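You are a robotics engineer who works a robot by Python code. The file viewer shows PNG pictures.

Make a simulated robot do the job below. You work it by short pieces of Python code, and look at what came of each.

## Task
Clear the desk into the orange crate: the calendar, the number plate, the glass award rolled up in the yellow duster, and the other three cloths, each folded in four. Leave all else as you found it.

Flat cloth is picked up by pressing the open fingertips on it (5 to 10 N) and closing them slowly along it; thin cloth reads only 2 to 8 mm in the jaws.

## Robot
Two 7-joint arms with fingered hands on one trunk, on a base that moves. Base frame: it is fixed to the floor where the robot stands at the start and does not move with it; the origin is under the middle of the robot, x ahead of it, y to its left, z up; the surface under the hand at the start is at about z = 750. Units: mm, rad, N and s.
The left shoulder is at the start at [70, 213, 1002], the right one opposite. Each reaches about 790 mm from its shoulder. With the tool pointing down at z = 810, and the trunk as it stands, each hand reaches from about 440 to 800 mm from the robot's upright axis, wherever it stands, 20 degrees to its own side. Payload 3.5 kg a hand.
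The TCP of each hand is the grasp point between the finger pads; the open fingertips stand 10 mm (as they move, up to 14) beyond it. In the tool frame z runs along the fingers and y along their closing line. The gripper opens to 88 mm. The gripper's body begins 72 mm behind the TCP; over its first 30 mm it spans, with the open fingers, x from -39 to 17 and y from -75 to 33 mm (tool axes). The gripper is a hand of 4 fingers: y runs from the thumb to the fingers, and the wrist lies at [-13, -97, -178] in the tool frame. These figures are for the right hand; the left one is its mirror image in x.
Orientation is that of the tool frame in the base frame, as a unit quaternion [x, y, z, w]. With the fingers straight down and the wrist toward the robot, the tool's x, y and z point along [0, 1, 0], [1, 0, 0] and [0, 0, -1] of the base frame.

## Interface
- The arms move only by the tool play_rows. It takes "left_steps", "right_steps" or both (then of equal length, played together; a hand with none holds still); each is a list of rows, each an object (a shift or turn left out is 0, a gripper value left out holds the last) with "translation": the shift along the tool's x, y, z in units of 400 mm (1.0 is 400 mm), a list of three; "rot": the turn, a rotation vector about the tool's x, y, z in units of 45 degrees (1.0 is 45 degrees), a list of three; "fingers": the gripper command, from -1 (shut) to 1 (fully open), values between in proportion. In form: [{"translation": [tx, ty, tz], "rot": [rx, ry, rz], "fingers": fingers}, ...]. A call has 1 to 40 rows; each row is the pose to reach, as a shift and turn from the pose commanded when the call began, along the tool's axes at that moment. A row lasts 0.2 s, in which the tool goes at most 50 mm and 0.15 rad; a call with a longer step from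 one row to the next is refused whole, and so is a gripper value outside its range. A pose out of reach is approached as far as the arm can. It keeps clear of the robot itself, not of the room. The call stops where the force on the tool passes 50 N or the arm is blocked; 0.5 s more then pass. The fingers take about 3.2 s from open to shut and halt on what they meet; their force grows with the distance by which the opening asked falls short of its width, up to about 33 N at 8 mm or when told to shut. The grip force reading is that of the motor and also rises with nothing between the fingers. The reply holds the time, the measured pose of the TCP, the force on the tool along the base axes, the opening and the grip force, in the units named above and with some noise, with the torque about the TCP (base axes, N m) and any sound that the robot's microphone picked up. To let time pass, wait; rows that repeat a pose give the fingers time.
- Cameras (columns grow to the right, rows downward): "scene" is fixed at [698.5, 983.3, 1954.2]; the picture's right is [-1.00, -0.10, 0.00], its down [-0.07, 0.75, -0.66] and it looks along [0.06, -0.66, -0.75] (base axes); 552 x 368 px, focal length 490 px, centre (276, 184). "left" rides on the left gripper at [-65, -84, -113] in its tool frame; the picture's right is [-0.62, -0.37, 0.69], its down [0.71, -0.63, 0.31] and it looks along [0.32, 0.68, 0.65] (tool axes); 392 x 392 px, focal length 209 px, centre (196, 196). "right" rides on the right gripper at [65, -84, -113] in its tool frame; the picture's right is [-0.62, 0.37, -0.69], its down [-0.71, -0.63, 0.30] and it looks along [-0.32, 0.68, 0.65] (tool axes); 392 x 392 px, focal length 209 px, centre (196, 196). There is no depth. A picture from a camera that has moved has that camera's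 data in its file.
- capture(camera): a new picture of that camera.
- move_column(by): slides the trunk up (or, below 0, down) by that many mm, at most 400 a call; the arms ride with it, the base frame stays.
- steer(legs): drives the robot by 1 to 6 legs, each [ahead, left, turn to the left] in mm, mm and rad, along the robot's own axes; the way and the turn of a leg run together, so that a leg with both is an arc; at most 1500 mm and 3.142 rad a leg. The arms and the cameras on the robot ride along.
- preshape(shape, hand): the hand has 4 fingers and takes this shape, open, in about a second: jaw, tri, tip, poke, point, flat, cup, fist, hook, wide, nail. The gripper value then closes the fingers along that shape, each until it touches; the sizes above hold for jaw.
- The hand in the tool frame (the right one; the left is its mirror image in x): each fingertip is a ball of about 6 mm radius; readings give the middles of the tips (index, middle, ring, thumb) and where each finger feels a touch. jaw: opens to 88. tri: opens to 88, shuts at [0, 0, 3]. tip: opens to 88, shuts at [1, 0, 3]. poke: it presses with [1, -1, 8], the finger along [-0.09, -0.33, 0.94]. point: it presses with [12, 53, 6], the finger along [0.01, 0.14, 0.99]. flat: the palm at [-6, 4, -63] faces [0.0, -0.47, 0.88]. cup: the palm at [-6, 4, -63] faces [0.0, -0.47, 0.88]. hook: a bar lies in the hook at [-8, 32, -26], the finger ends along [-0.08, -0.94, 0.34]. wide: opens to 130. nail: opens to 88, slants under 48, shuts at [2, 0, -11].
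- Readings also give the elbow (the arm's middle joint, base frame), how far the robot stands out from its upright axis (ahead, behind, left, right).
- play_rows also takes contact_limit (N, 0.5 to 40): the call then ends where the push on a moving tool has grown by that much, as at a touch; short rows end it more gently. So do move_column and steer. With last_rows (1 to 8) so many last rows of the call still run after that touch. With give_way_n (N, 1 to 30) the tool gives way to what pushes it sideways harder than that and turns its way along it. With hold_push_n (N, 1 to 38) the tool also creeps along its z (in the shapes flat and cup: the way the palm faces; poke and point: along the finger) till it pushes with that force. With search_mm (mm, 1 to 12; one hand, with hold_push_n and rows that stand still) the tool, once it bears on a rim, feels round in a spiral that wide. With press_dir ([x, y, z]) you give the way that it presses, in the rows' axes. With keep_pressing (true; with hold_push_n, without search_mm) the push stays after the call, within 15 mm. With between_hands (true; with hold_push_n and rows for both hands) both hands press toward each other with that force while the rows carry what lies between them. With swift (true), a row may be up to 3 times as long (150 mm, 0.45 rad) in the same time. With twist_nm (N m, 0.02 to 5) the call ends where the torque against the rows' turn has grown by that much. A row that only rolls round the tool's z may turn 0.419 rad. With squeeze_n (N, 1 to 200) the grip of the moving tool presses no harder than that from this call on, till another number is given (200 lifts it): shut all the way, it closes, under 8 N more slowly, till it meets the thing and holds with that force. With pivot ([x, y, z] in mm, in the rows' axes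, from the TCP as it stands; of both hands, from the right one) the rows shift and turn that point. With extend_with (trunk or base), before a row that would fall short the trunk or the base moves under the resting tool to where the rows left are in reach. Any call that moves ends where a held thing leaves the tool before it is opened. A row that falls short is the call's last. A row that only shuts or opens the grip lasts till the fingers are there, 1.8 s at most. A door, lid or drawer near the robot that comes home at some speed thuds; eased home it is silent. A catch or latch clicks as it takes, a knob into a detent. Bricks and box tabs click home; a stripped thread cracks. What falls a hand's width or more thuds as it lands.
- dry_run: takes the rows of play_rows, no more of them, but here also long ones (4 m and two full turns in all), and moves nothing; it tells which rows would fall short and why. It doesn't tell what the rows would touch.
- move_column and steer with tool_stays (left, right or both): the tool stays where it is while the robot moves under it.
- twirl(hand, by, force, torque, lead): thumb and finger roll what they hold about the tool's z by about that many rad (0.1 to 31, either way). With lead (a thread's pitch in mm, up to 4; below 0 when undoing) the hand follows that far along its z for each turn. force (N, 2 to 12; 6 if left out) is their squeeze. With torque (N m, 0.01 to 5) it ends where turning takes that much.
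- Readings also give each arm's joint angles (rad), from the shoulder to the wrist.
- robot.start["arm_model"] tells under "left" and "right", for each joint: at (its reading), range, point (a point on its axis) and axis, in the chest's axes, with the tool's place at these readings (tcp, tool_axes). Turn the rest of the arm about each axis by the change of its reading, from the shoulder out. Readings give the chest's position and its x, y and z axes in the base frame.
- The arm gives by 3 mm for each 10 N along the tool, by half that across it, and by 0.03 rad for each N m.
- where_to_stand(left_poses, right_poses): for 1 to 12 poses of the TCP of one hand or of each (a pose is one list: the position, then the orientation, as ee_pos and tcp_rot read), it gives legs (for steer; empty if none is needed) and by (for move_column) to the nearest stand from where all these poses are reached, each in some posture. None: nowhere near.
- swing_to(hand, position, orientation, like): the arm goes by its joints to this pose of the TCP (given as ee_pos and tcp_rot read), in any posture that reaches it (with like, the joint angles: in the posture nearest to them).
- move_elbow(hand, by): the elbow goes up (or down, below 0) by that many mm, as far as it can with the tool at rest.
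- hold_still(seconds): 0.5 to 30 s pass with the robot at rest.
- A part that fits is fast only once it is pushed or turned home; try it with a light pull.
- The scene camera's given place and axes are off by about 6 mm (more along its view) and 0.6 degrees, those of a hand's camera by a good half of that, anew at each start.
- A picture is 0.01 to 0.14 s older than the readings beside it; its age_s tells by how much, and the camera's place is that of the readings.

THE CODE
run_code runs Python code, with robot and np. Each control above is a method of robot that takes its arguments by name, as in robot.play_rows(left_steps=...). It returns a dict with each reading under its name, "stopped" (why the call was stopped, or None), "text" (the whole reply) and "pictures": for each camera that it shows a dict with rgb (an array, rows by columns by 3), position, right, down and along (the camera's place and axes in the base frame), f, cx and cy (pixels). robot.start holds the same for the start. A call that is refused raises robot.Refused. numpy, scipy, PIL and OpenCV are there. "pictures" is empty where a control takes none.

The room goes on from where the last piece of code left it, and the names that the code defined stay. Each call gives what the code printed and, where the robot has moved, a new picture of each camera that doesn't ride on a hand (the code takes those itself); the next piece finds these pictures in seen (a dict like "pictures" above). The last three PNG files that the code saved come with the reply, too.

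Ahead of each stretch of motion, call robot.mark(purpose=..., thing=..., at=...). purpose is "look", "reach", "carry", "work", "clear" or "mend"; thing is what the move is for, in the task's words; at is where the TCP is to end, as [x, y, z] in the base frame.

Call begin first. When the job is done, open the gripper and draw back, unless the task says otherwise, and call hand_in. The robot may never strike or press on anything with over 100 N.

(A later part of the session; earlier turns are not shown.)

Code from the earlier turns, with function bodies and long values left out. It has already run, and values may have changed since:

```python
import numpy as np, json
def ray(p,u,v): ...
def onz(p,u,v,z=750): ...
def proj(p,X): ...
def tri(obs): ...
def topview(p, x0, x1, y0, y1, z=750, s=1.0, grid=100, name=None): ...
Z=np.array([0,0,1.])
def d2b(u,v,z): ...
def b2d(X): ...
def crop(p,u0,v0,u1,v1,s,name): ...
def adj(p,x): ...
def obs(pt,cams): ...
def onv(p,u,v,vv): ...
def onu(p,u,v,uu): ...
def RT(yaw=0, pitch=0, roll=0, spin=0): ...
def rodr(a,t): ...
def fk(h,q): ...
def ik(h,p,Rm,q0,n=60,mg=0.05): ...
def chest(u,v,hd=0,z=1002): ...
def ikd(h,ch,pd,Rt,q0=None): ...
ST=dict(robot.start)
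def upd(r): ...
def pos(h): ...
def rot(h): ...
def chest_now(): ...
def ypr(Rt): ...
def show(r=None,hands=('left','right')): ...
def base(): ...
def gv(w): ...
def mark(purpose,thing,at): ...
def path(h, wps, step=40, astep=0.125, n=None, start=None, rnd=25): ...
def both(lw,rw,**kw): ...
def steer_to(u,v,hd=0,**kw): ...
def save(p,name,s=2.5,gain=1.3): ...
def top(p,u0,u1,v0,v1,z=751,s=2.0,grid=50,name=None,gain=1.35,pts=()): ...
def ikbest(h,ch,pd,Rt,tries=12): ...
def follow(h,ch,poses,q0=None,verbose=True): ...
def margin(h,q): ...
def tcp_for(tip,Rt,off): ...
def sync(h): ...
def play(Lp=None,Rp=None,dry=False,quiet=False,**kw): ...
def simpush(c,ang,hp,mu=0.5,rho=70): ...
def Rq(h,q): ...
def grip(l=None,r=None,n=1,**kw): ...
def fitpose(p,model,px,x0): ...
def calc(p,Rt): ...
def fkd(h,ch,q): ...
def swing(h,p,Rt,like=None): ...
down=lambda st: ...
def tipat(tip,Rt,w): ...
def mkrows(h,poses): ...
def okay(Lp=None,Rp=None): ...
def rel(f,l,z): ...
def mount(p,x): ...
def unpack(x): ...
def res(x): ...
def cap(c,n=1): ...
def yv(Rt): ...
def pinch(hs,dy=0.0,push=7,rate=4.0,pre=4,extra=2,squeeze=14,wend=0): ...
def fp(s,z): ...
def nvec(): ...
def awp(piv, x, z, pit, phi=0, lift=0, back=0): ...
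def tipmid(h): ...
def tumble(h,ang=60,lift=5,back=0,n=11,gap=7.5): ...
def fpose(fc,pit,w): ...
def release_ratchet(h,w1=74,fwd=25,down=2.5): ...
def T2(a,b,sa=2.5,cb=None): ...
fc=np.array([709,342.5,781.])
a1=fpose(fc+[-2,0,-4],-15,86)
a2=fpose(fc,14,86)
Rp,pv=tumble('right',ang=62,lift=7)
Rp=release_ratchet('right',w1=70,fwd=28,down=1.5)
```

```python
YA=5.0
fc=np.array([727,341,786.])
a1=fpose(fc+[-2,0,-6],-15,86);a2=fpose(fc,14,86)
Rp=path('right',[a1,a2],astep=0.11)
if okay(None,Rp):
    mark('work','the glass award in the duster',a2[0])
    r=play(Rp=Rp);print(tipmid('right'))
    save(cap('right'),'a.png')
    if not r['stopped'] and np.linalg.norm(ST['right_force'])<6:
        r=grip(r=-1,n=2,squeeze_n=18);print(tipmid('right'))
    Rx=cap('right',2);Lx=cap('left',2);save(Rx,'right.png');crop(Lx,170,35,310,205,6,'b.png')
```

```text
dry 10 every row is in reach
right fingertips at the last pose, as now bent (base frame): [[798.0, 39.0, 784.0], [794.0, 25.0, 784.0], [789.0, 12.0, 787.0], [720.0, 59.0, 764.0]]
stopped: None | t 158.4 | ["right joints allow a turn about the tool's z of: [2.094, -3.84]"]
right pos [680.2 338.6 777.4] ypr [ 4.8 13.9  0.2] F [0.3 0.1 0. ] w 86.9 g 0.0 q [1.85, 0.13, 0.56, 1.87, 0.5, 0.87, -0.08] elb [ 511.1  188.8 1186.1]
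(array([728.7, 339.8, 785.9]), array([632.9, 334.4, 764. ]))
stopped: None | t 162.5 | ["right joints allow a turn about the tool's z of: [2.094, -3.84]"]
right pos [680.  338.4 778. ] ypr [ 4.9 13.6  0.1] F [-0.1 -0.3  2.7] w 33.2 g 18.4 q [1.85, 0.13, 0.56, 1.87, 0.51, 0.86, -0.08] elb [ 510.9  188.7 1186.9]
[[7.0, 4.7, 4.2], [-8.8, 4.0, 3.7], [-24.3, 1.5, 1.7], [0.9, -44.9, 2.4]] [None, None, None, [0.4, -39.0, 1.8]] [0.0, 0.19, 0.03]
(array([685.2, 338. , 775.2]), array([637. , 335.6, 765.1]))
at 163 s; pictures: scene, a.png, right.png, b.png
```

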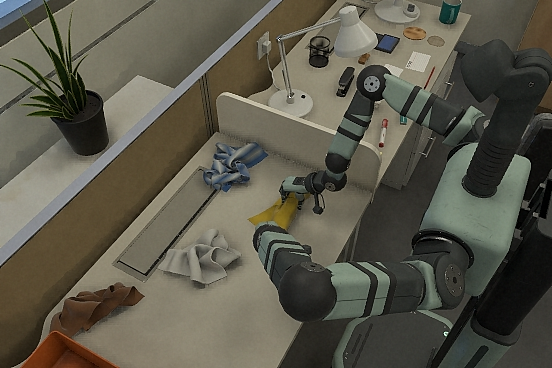

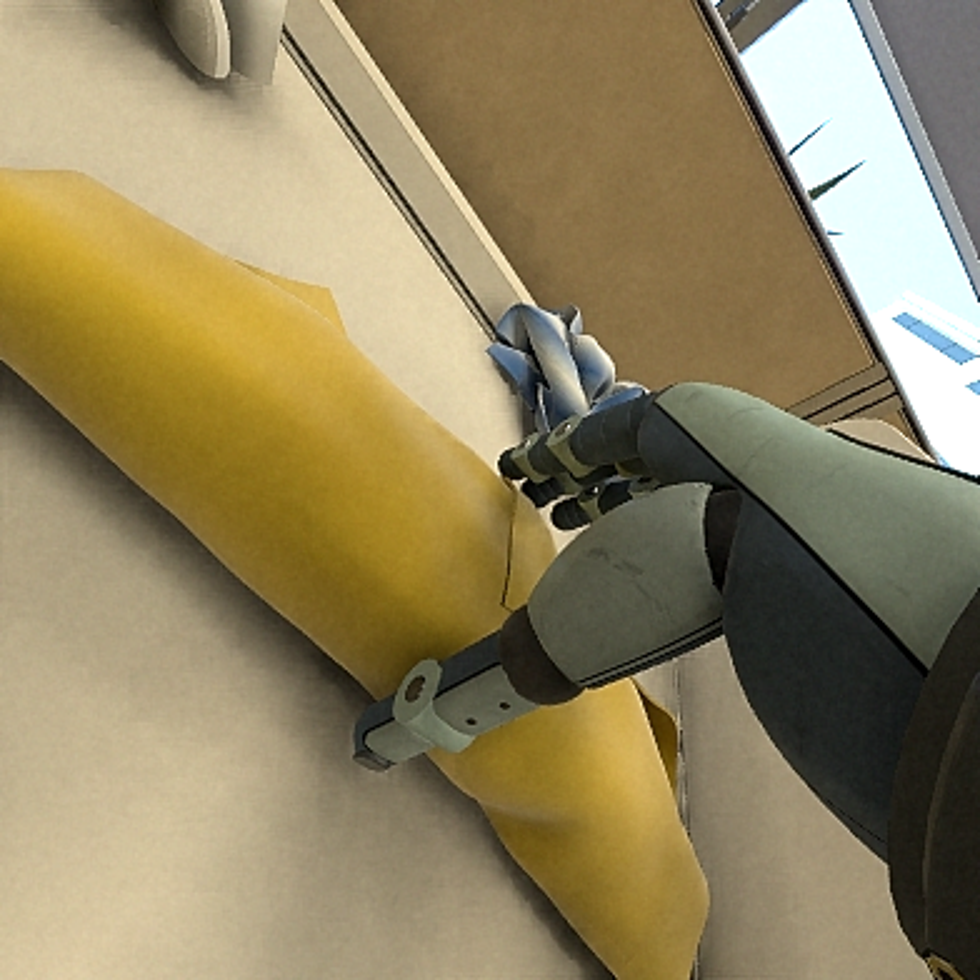

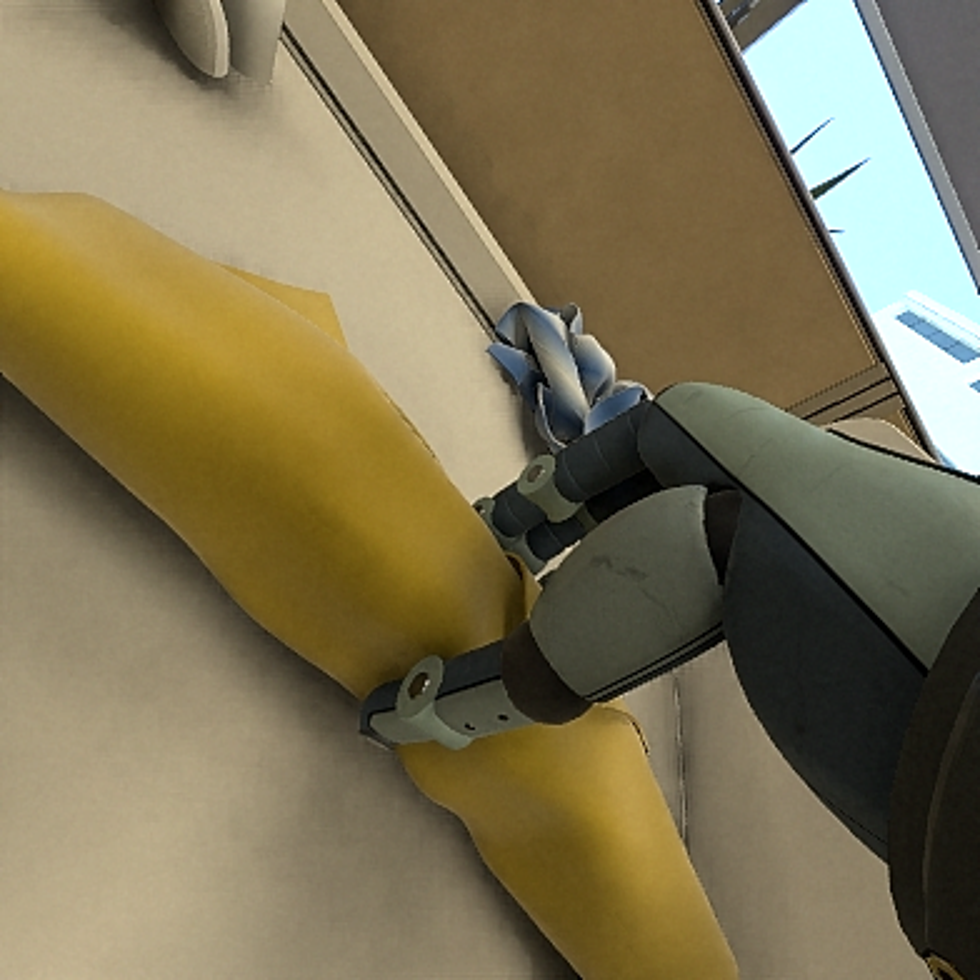

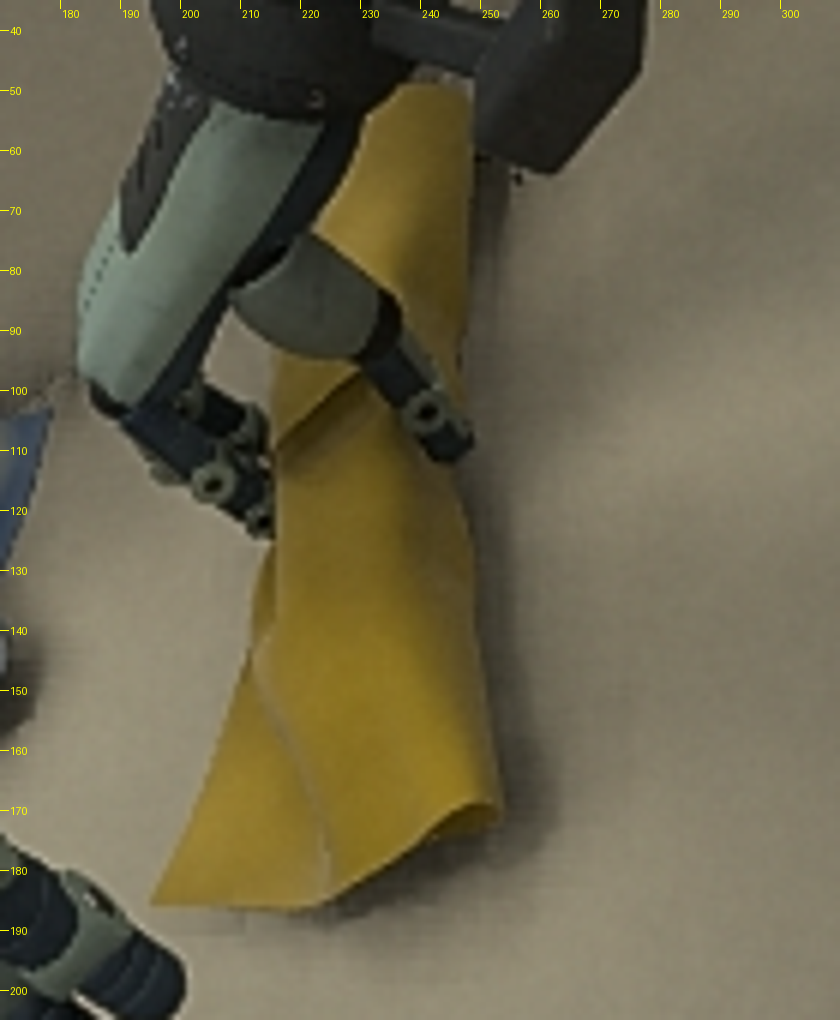

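```python
Rp,pv=tumble('right',ang=66,lift=6,back=-8);print(pv,Rp[-1][0],ypr(Rp[-1][1]))
if okay(None,Rp):
    mark('work','the glass award in the duster',Rp[-1][0])
    r=play(Rp=Rp);print(ST['right_fingertips'],tipmid('right'))
    save(cap('right'),'a.png');crop(cap('left',2),170,35,310,205,6,'b.png')
```

```text
[677.8 337.3 750.5] [711.6 341.2 765.5] [  4.8 -52.4  -0.1]
dry 11 right hand would fall short: row 11 (row 11: the arm is stretched; short by 3.0 mm and 0.07 rad; the last pose is in reach with the trunk moved by -100.0 mm; with extend_with the robot looks for a place from which the rows are in reach)
right fingertips at the last pose, as now bent (base frame): [[791.0, 43.0, 759.0], [785.0, 28.0, 760.0], [781.0, 14.0, 762.0], [761.0, 47.0, 799.0]]
at 163 s; pictures: scene
```

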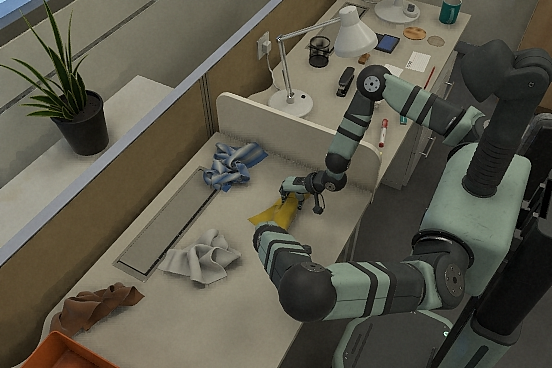

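```python
Rp,pv=tumble('right',ang=61,lift=5,back=-3);print(pv,Rp[-1][0],ypr(Rp[-1][1]))
if okay(None,Rp):
    mark('work','the glass award in the duster',Rp[-1][0])
    r=play(Rp=Rp);print(ST['right_fingertips'],tipmid('right'))
    save(cap('right'),'a.png');crop(cap('left',2),170,35,310,205,6,'b.png')
```

```text
[677.8 337.3 750.5] [705.8 340.7 766.8] [  4.8 -47.4  -0. ]
dry 11 every row is in reach
right fingertips at the last pose, as now bent (base frame): [[786.0, 45.0, 760.0], [780.0, 30.0, 761.0], [775.0, 16.0, 763.0], [753.0, 49.0, 798.0]]
stopped: None | t 165.4 | ["right joints allow a turn about the tool's z of: [0.175, -0.349]"]
right pos [708.2 342.5 764.8] ypr [  5.2 -47.   -0.1] F [ 0.3 -0.2 -0.1] w 33.3 g 18.3 q [1.41, -0.25, 0.09, 0.26, 0.4, -1.3, -0.23] elb [ 497.4  286.8 1053. ]
[[3.0, 5.2, 4.1], [-10.0, 3.7, 3.8], [-24.6, 1.9, 1.6], [3.0, -44.4, 1.1]] (array([708.6, 339. , 758.9]), array([676.9, 342.7, 796.5]))
at 165 s; pictures: scene, a.png, b.png
```

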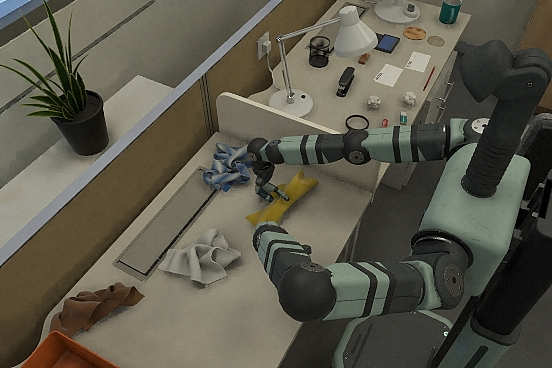

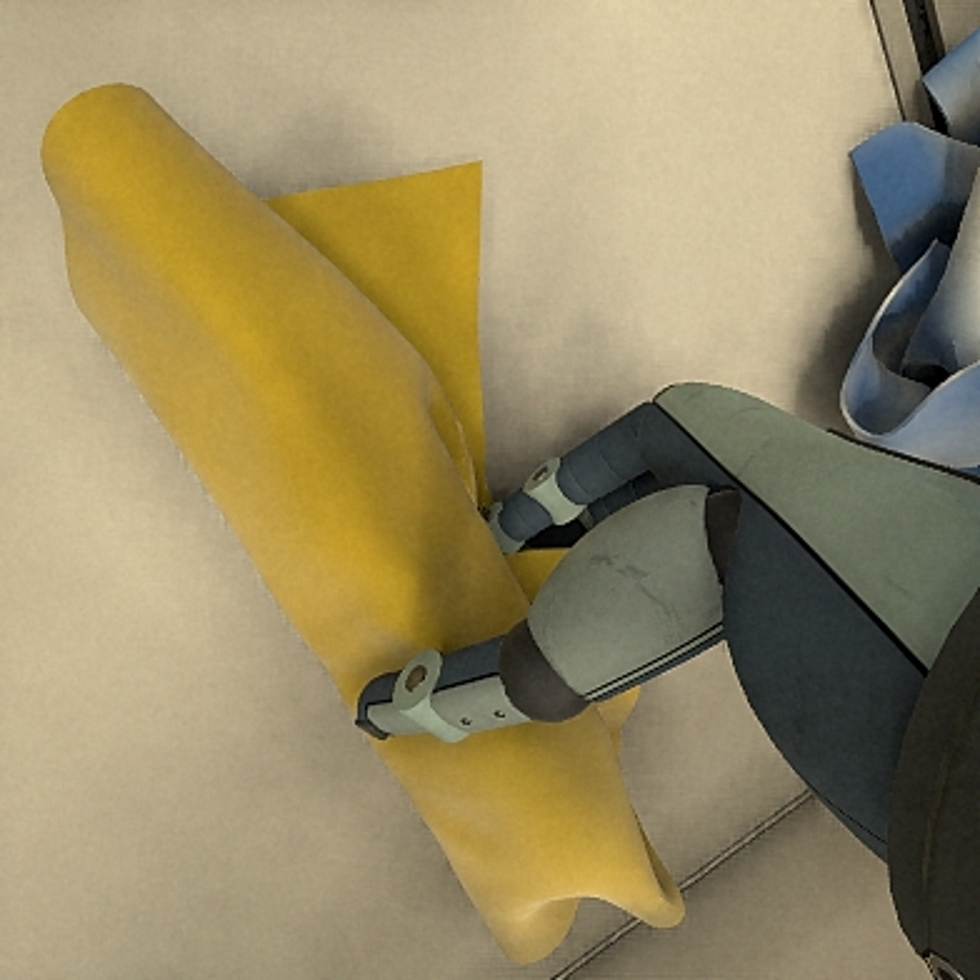

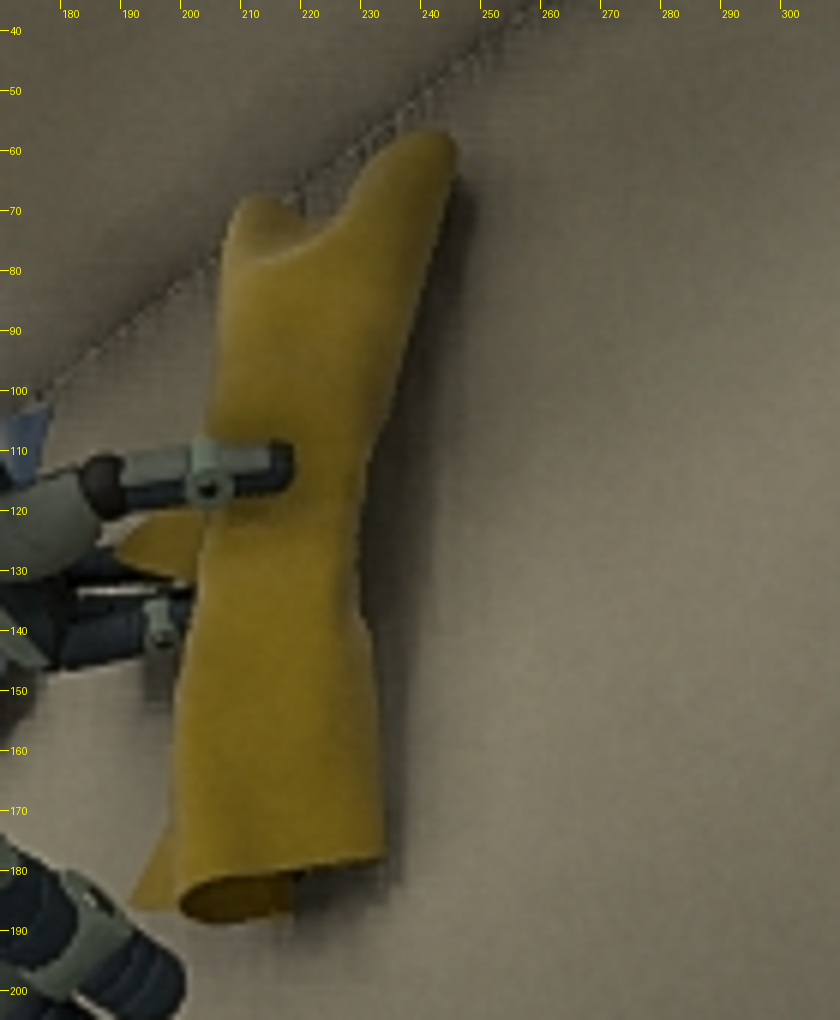

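```python
def release_ratchet(h,w1=74,fwd=25,down=2.5,dp=12):
    f,t=tipmid(h);nv=nvec();pit=ypr(rot(h))[1]
    ft=ST[h+'_fingertips'];w0=(ft[0][1]+ft[1][1])/2-ft[3][1]-11
    off0=(ft[0][1]+ft[1][1])/2
    out=[];f=f-Z*down;n=int(np.ceil((w1-w0)/4.0))
    for i in range(n):
        s=(i+1)/n;w=w0+(w1-w0)*s;Rt=RT(YA,pit+dp*s)
        off=off0+(w1/2+5.5-off0)*s
        out.append((tcp_for(f+nv*fwd*min(1,s/0.8)+Z*(1+7*max(0,s-0.7)/0.3),Rt,(-2,off,3.3)),Rt,gv(w)))
    return out
Rp=release_ratchet('right',w1=78,fwd=24,down=0,dp=16)
if okay(None,Rp):
    mark('work','the glass award in the duster',Rp[-1][0])
    r=play(Rp=Rp);print(ST['right_fingertips'],tipmid('right'))
    Rx=cap('right',2);Lx=cap('left',2);save(Rx,'right.png');crop(Lx,170,35,310,205,6,'b.png');top(Rx,580,820,170,500,z=775,name='a.png',s=3)
```

```text
right cmd off [-2.7 -1.3  1.1]
dry 11 every row is in reach
right fingertips at the last pose, as now bent (base frame): [[777.0, 43.0, 787.0], [772.0, 31.0, 787.0], [767.0, 17.0, 790.0], [738.0, 56.0, 814.0]]
right cmd off [-2.7 -1.3  1.1]
stopped: None | t 168.1 | ["right joints allow a turn about the tool's z of: [0.698, -1.222]"]
right pos [696.4 339.8 792.9] ypr [  4.9 -30.8   0.2] F [ 0.2  0.4 -0.1] w 77.6 g 0.0 q [1.82, 0.01, 0.63, 1.16, 0.7, -0.46, -0.36] elb [ 513.5  223.3 1180. ]
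[[4.5, 45.5, 2.4], [-10.2, 44.3, 1.8], [-22.9, 45.0, 1.8], [0.1, -46.7, 2.4]] (array([734. , 340.2, 768.1]), array([655.2, 336.4, 814.8]))
at 168 s; pictures: scene, right.png, b.png, a.png
```

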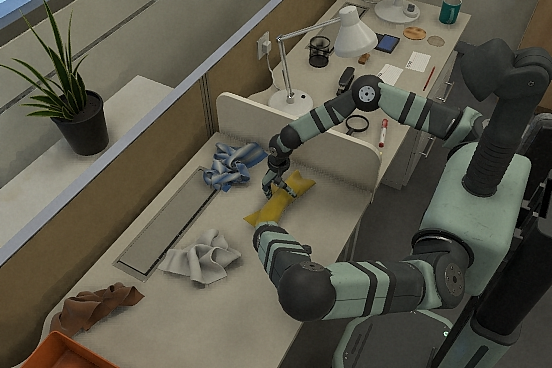

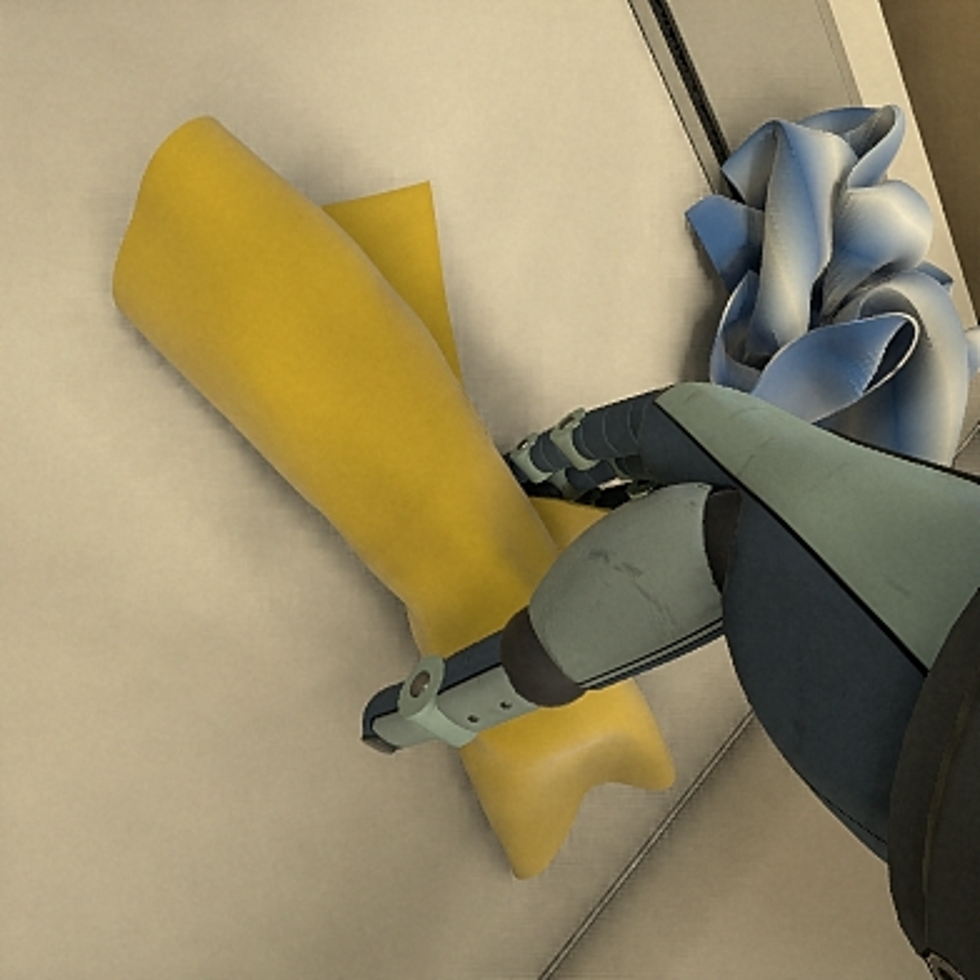

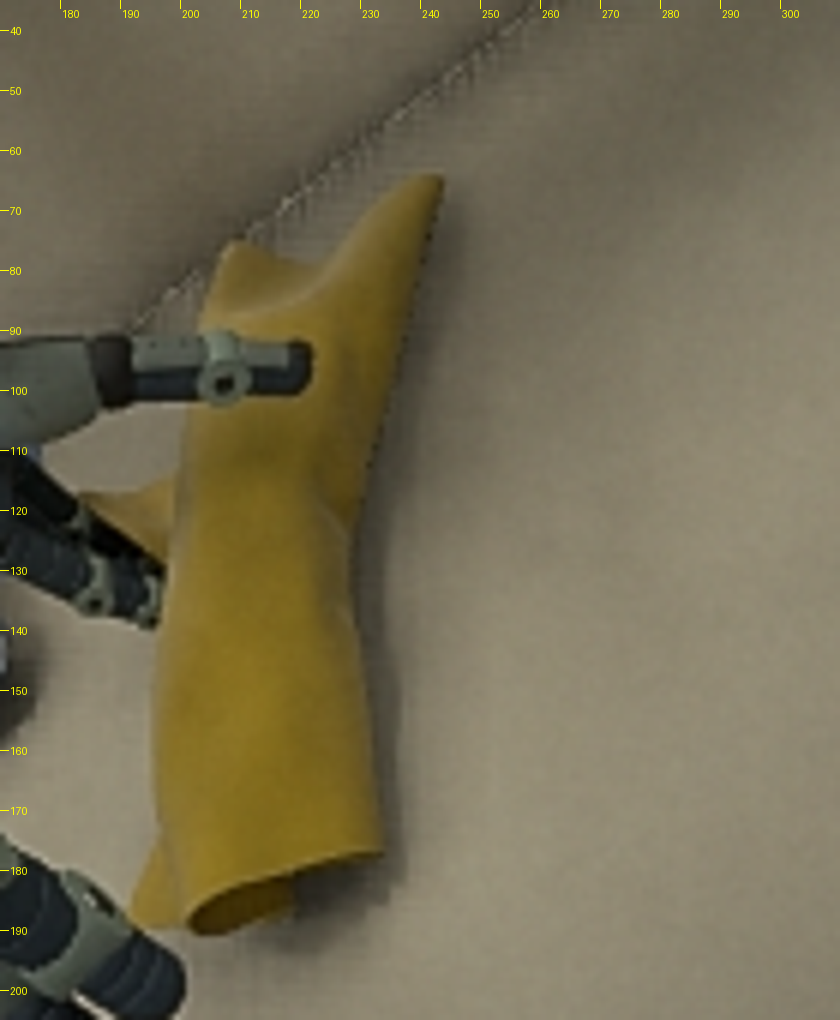

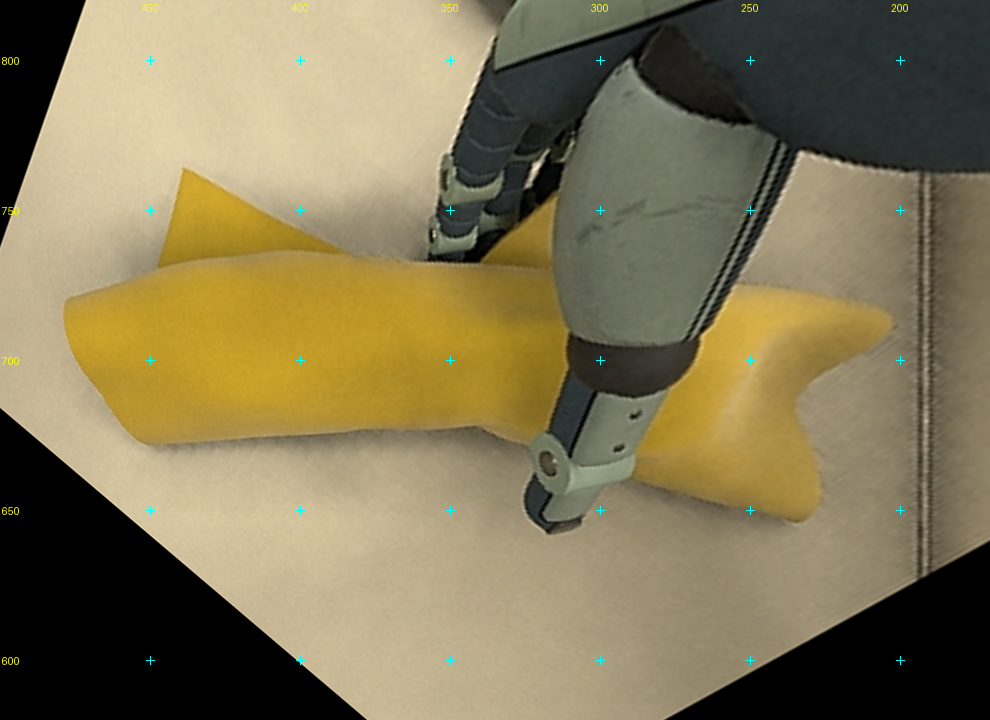

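```python
pr=pos('right')
Rl=RT(0);tl=np.array([704,337,771.])
Rp=path('right',[(pr+[3,0,50],RT(5,-20),None,20),((640,225,900),RT(0,0)),((610,200,985),None,gv(60))])
Lp=path('left',[((660,470,870),RT(-20),gv(80)),(tl+[0,0,70],Rl),(tl,None,None,18)])
Lp=[(pos('left'),rot('left'),gv(80))]*4+Lp
if okay(Lp,Rp):
    mark('reach','the glass award rolled in the duster',tl)
    r=play(Lp,Rp);print(tipmid('left'))
    Lx=cap('left',2);Rx=cap('right',2);save(Lx,'left.png');save(Rx,'right.png')
```

```text
dry 18 every row is in reach
left fingertips at the last pose, as now bent (base frame): [[813.0, 16.0, 767.0], [818.0, 29.0, 768.0], [823.0, 42.0, 771.0], [747.0, 49.0, 768.0]]
right fingertips at the last pose, as now bent (base frame): [[683.0, -66.0, 983.0], [677.0, -80.0, 983.0], [672.0, -92.0, 985.0], [597.0, -35.0, 983.0]]
stopped: None | t 173.1 | ["left joints allow a turn about the tool's z of: [1.745, -0.349]", "right joints allow a turn about the tool's z of: [3.491, -3.665]"]
left pos [705.8 337.8 770.8] ypr [0.3 0.1 0.2] F [-0.4  0.  -0.2] w 80.6 g 0.1 q [1.65, -0.31, 0.88, 1.12, 0.91, 0.29, -0.04] elb [ 495.9  525.5 1131. ]
right pos [609.7 201.3 985.3] ypr [ 0.2 -0.1 -0.2] F [-0.   0.3 -0.2] w 61.5 g 0.1 q [2.68, 0.7, 0.56, 2.29, 0.81, 0.15, -0.22] elb [ 349.   33. 1328.]
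(array([750.7, 340. , 767.8]), array([659.3, 337.6, 769. ]))
at 173 s; pictures: scene, left.png, right.png
```

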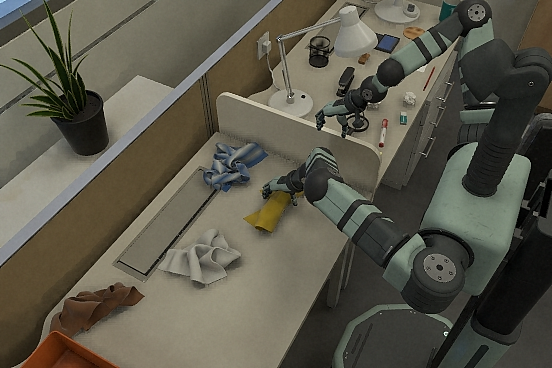

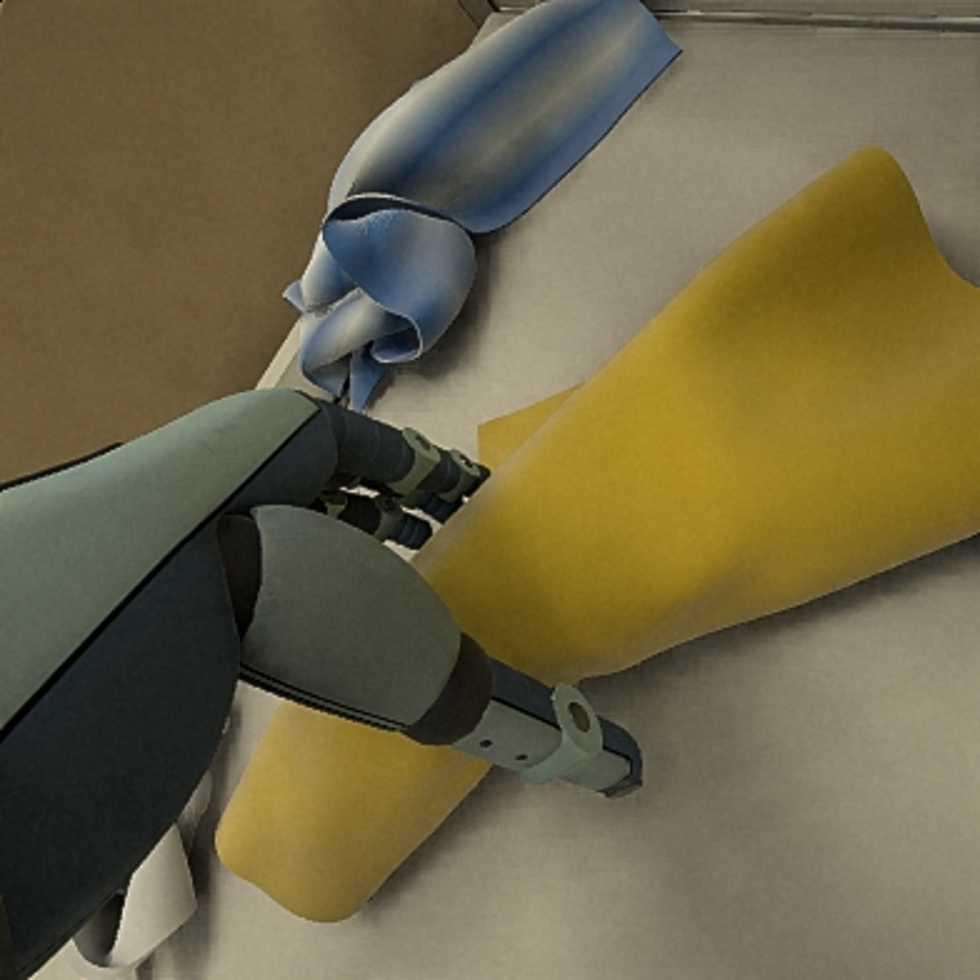

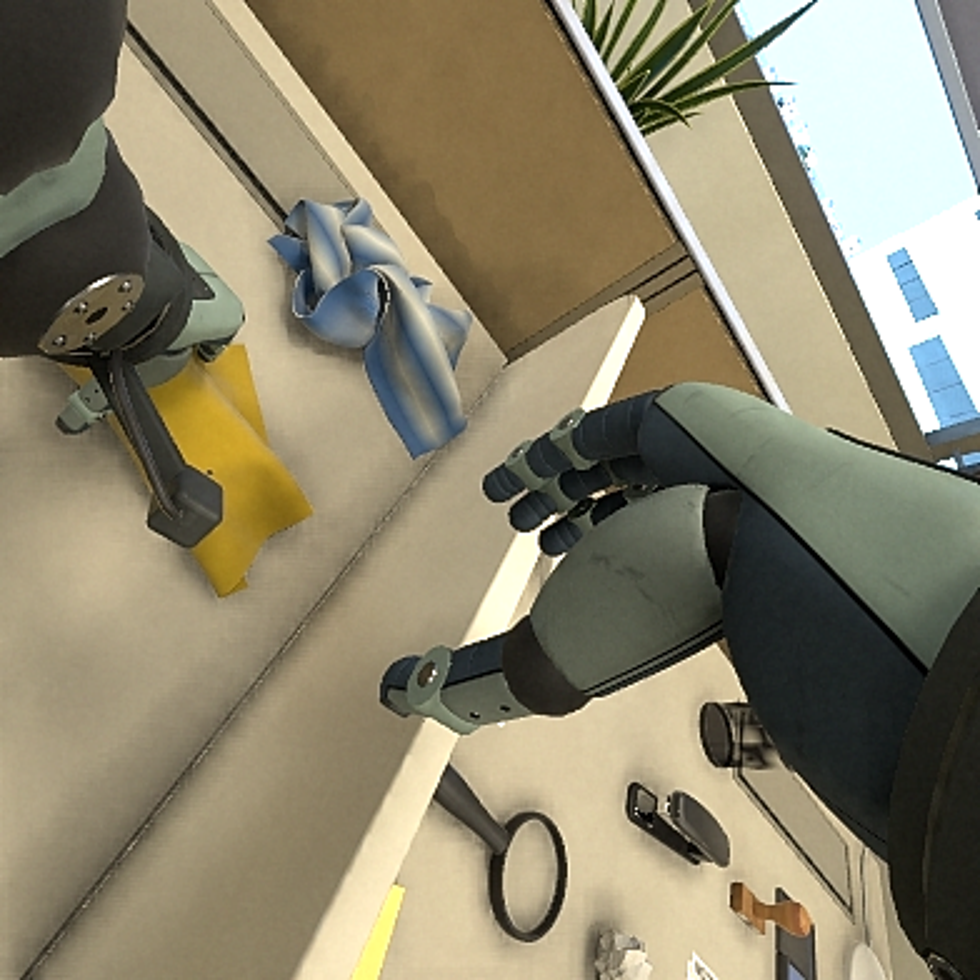

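```python
r=grip(l=-1,n=2,squeeze_n=25);print(tipmid('left'))
pl=pos('left')
mark('carry','the glass award rolled in the duster',(735,700,935))
if ST['left_gripper_width']>22:
    r=play(path('left',[(pl+[0,0,22],None,None,7)]))
    print(ST['left_moment'],ST['left_fingertips'])
Lx=cap('left',2);Rx=cap('right',2);save(Lx,'left.png');crop(Rx,0,110,150,260,6,'a.png');crop(cap('scene',3),220,150,340,260,8,'b.png')
```

```text
stopped: None | t 176.4 | ["left joints allow a turn about the tool's z of: [1.745, -0.349]"]
left pos [705.1 337.  771.3] ypr [0.3 0.4 0.2] F [-0.9  0.1  0.8] w 39.8 g 24.9 q [1.65, -0.31, 0.88, 1.12, 0.91, 0.29, -0.04] elb [ 496.5  524.8 1131.1]
[[-3.8, 31.1, 5.7], [10.5, 25.9, 5.3], [23.6, 24.3, 0.6], [-4.3, -19.2, 2.6]] [[-6.1, 26.2, 6.0], [9.3, 21.2, 6.6], None, [-3.8, -13.3, 1.1]] [-0.01, -0.12, -0.01]
(array([733.6, 340.5, 766. ]), array([685.9, 332.6, 768.6]))
stopped: None | t 178.0 | ["left joints allow a turn about the tool's z of: [1.92, -0.349]"]
left pos [705.1 337.1 792.6] ypr [0.3 0.2 0.1] F [-0.4 -0.8 -3. ] w 20.6 g 24.4 q [1.71, -0.3, 0.91, 1.17, 0.94, 0.27, -0.03] elb [ 497.3  528.2 1147. ]
[0.05, -0.05, 0.09] [[-2.9, 26.5, 3.6], [12.5, 20.2, 6.9], [22.4, 16.8, 0.7], [-8.1, -15.7, 1.9]]
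at 179 s; pictures: scene, left.png, a.png, b.png
```

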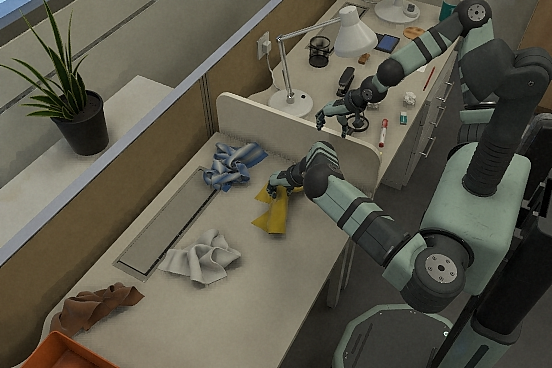

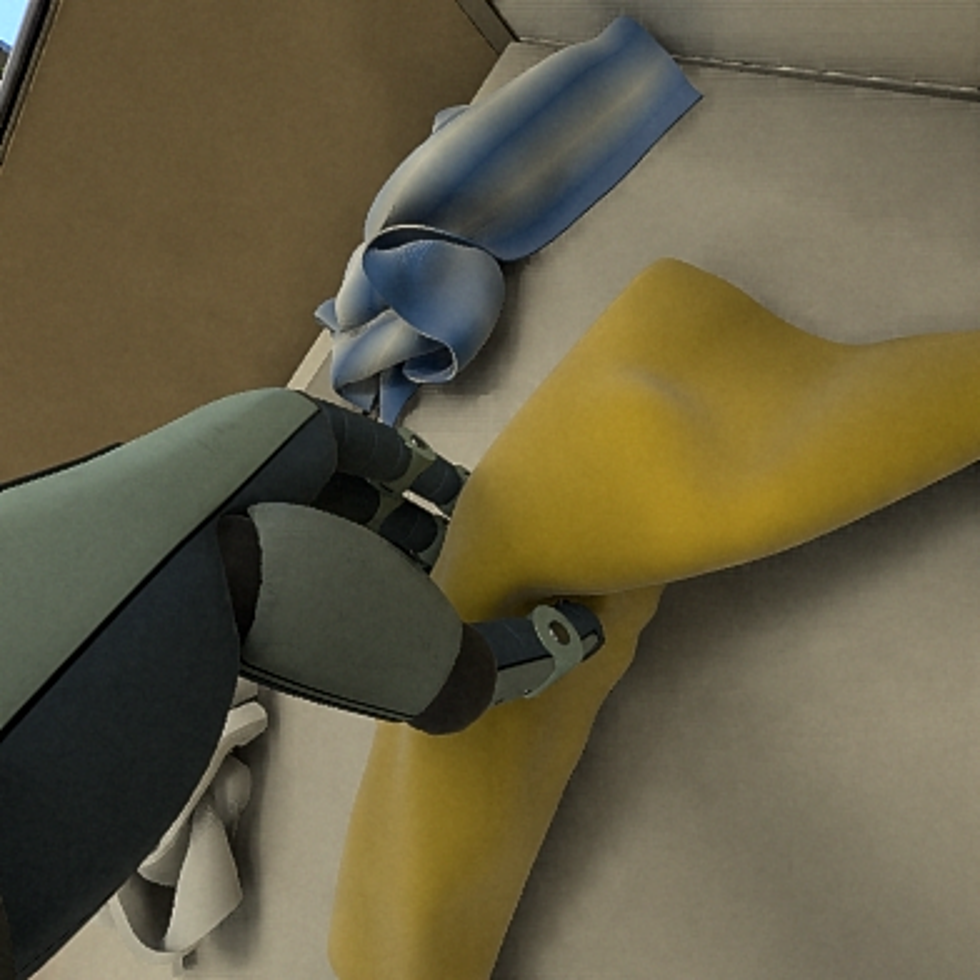

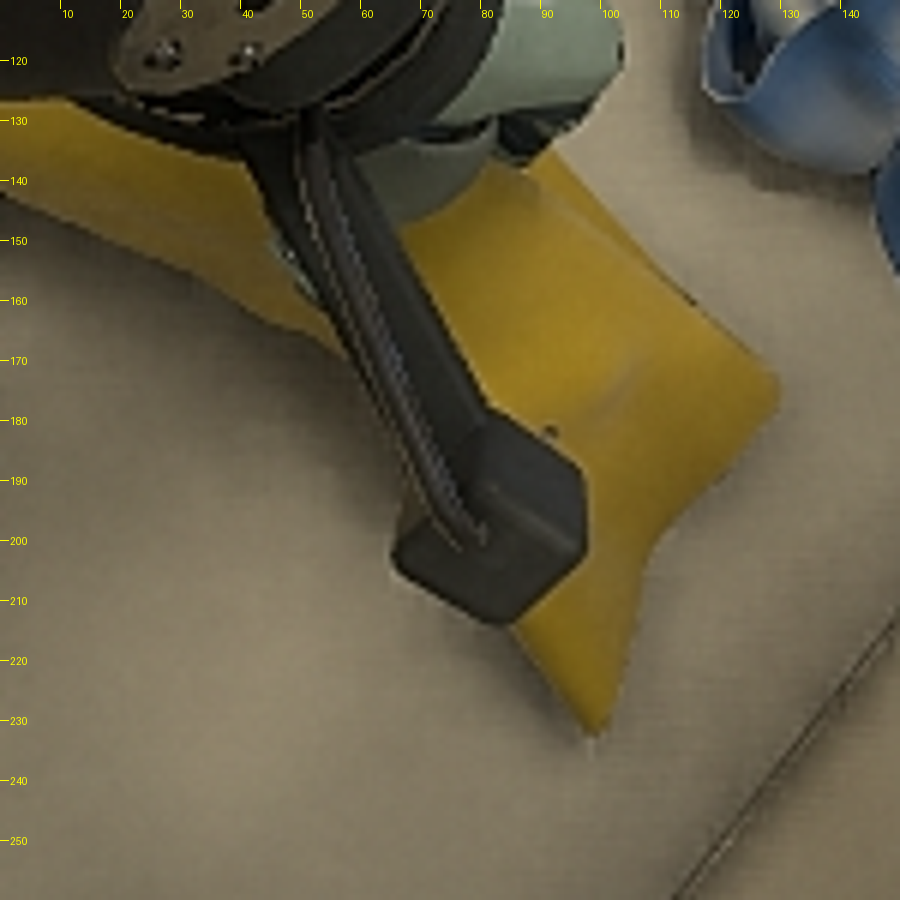

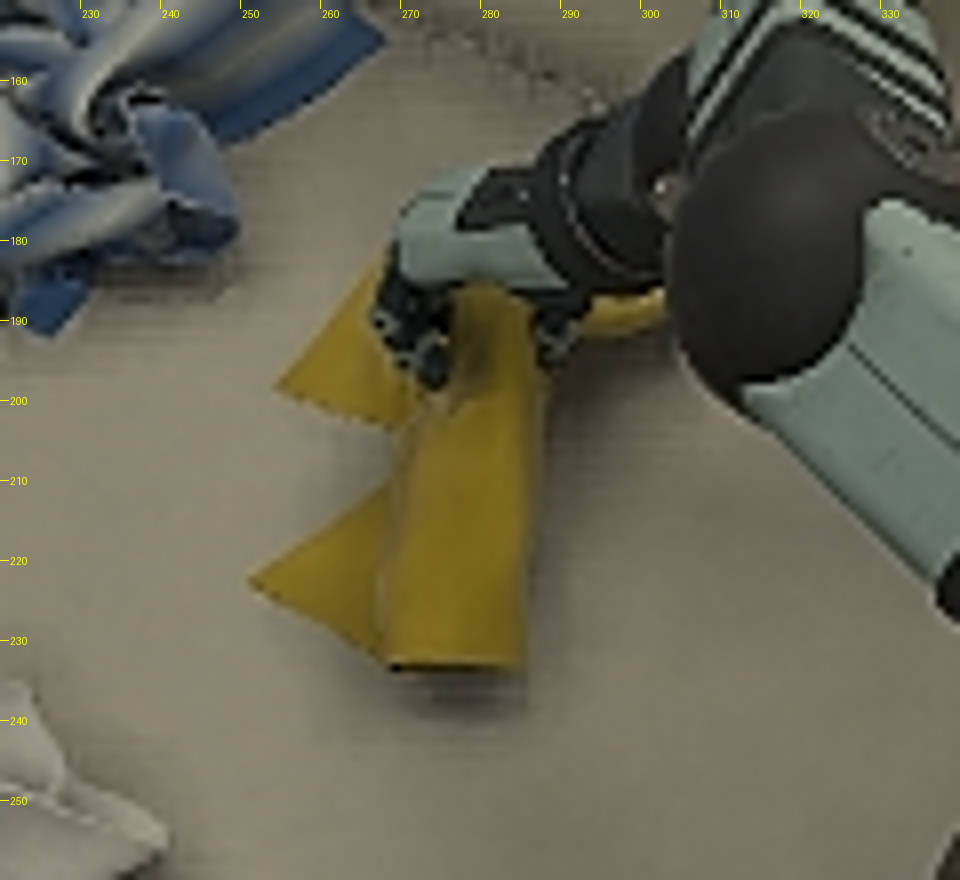

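```python
Sx=cap('scene',3)
for z in (790,800,810,820): print(z,b2d(onz(Lx,655/2.5,385/2.5,z)))
print('left mouth',[b2d(onz(Sx,u,v,765)) for u,v in ((268.5,233),(285.5,233))])
r=upd(robot.hold_still(seconds=0.5));show(r,['left']);print(b2d(ST['left_moment'])*1000,ST['left_fingertips'],r.get('left_touch'))
top(Lx,600,820,170,500,z=790,name='a.png',s=3,pts=[b2d(np.array(ST['left_ee_pos'])+rot('left').apply(x)) for x in ST['left_fingertips']]);top(Sx,600,820,170,500,z=775,name='b.png',s=3)
```

```text
790 [720.6 270.1 790. ]
800 [712.1 270.3 800. ]
810 [703.5 270.5 810. ]
820 [695.  270.8 820. ]
left mouth [array([677., 464., 765.]), array([633. , 440.2, 765. ])]
stopped: None | t 179.9 | []
left pos [705.7 336.8 794.7] ypr [0.3 0.3 0.1] F [-0.1  0.1  3.1] w 6.9 g 24.7 q [1.71, -0.3, 0.91, 1.16, 0.94, 0.27, -0.03] elb [ 496.5  529.2 1148. ]
[ -5.6 -89.3   0. ] [[-4.2, 20.4, 2.0], [11.5, 16.1, 10.6], [23.1, 6.2, -1.4], [-8.2, -16.7, 4.2]] [None, [10.8, 14.5, 9.5], None, [-3.3, -19.6, 11.2]]
at 180 s; pictures: scene, a.png, b.png
```

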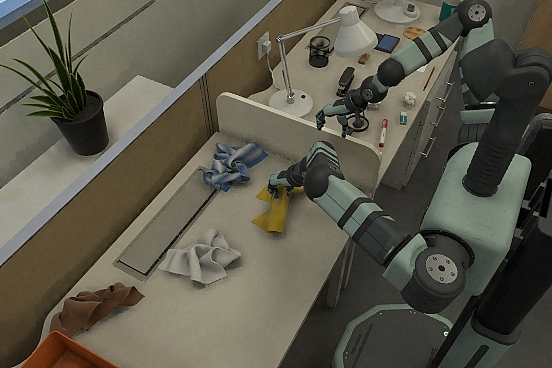

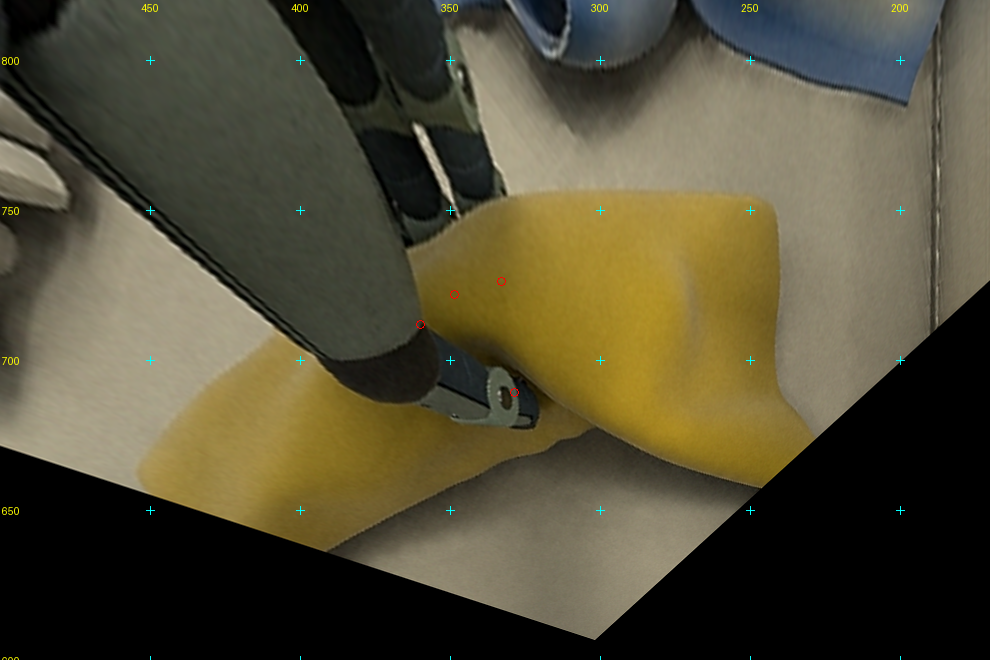

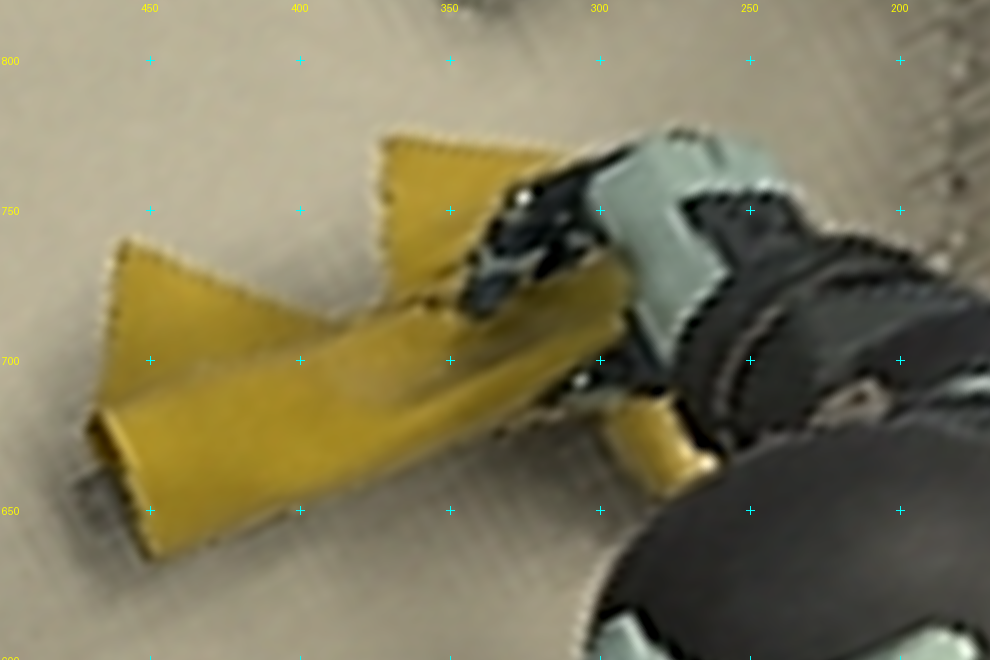

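```python
pl=pos('left');Rl=rot('left')
mark('mend','the glass award rolled in the duster',(690,350,860))
Lp=[(pl+[0,0,min(i,4)],Rl,gv(70)) for i in range(1,8)]+path('left',[((700,340,830),None,None,15),((680,365,862),RT(5))],start=(pl+[0,0,4],Rl))
r=play(Lp,squeeze_n=200)
Lx=cap('left',2);Rx=cap('right',2);Sx=cap('scene',3);save(Lx,'left.png');top(Lx,580,820,170,500,z=775,name='a.png',s=3);top(Sx,580,820,170,500,z=775,name='b.png',s=3)
```

```text
stopped: None | t 182.7 | ["left joints allow a turn about the tool's z of: [2.443, -0.175]"]
left pos [680.6 364.9 862.1] ypr [5.  0.2 0. ] F [-0.3  0.1 -0.4] w 71.1 g 0.0 q [1.9, -0.19, 1.03, 1.45, 1.12, 0.26, 0.17] elb [ 496.7  557.4 1205.9]
at 183 s; pictures: scene, left.png, a.png, b.png
```

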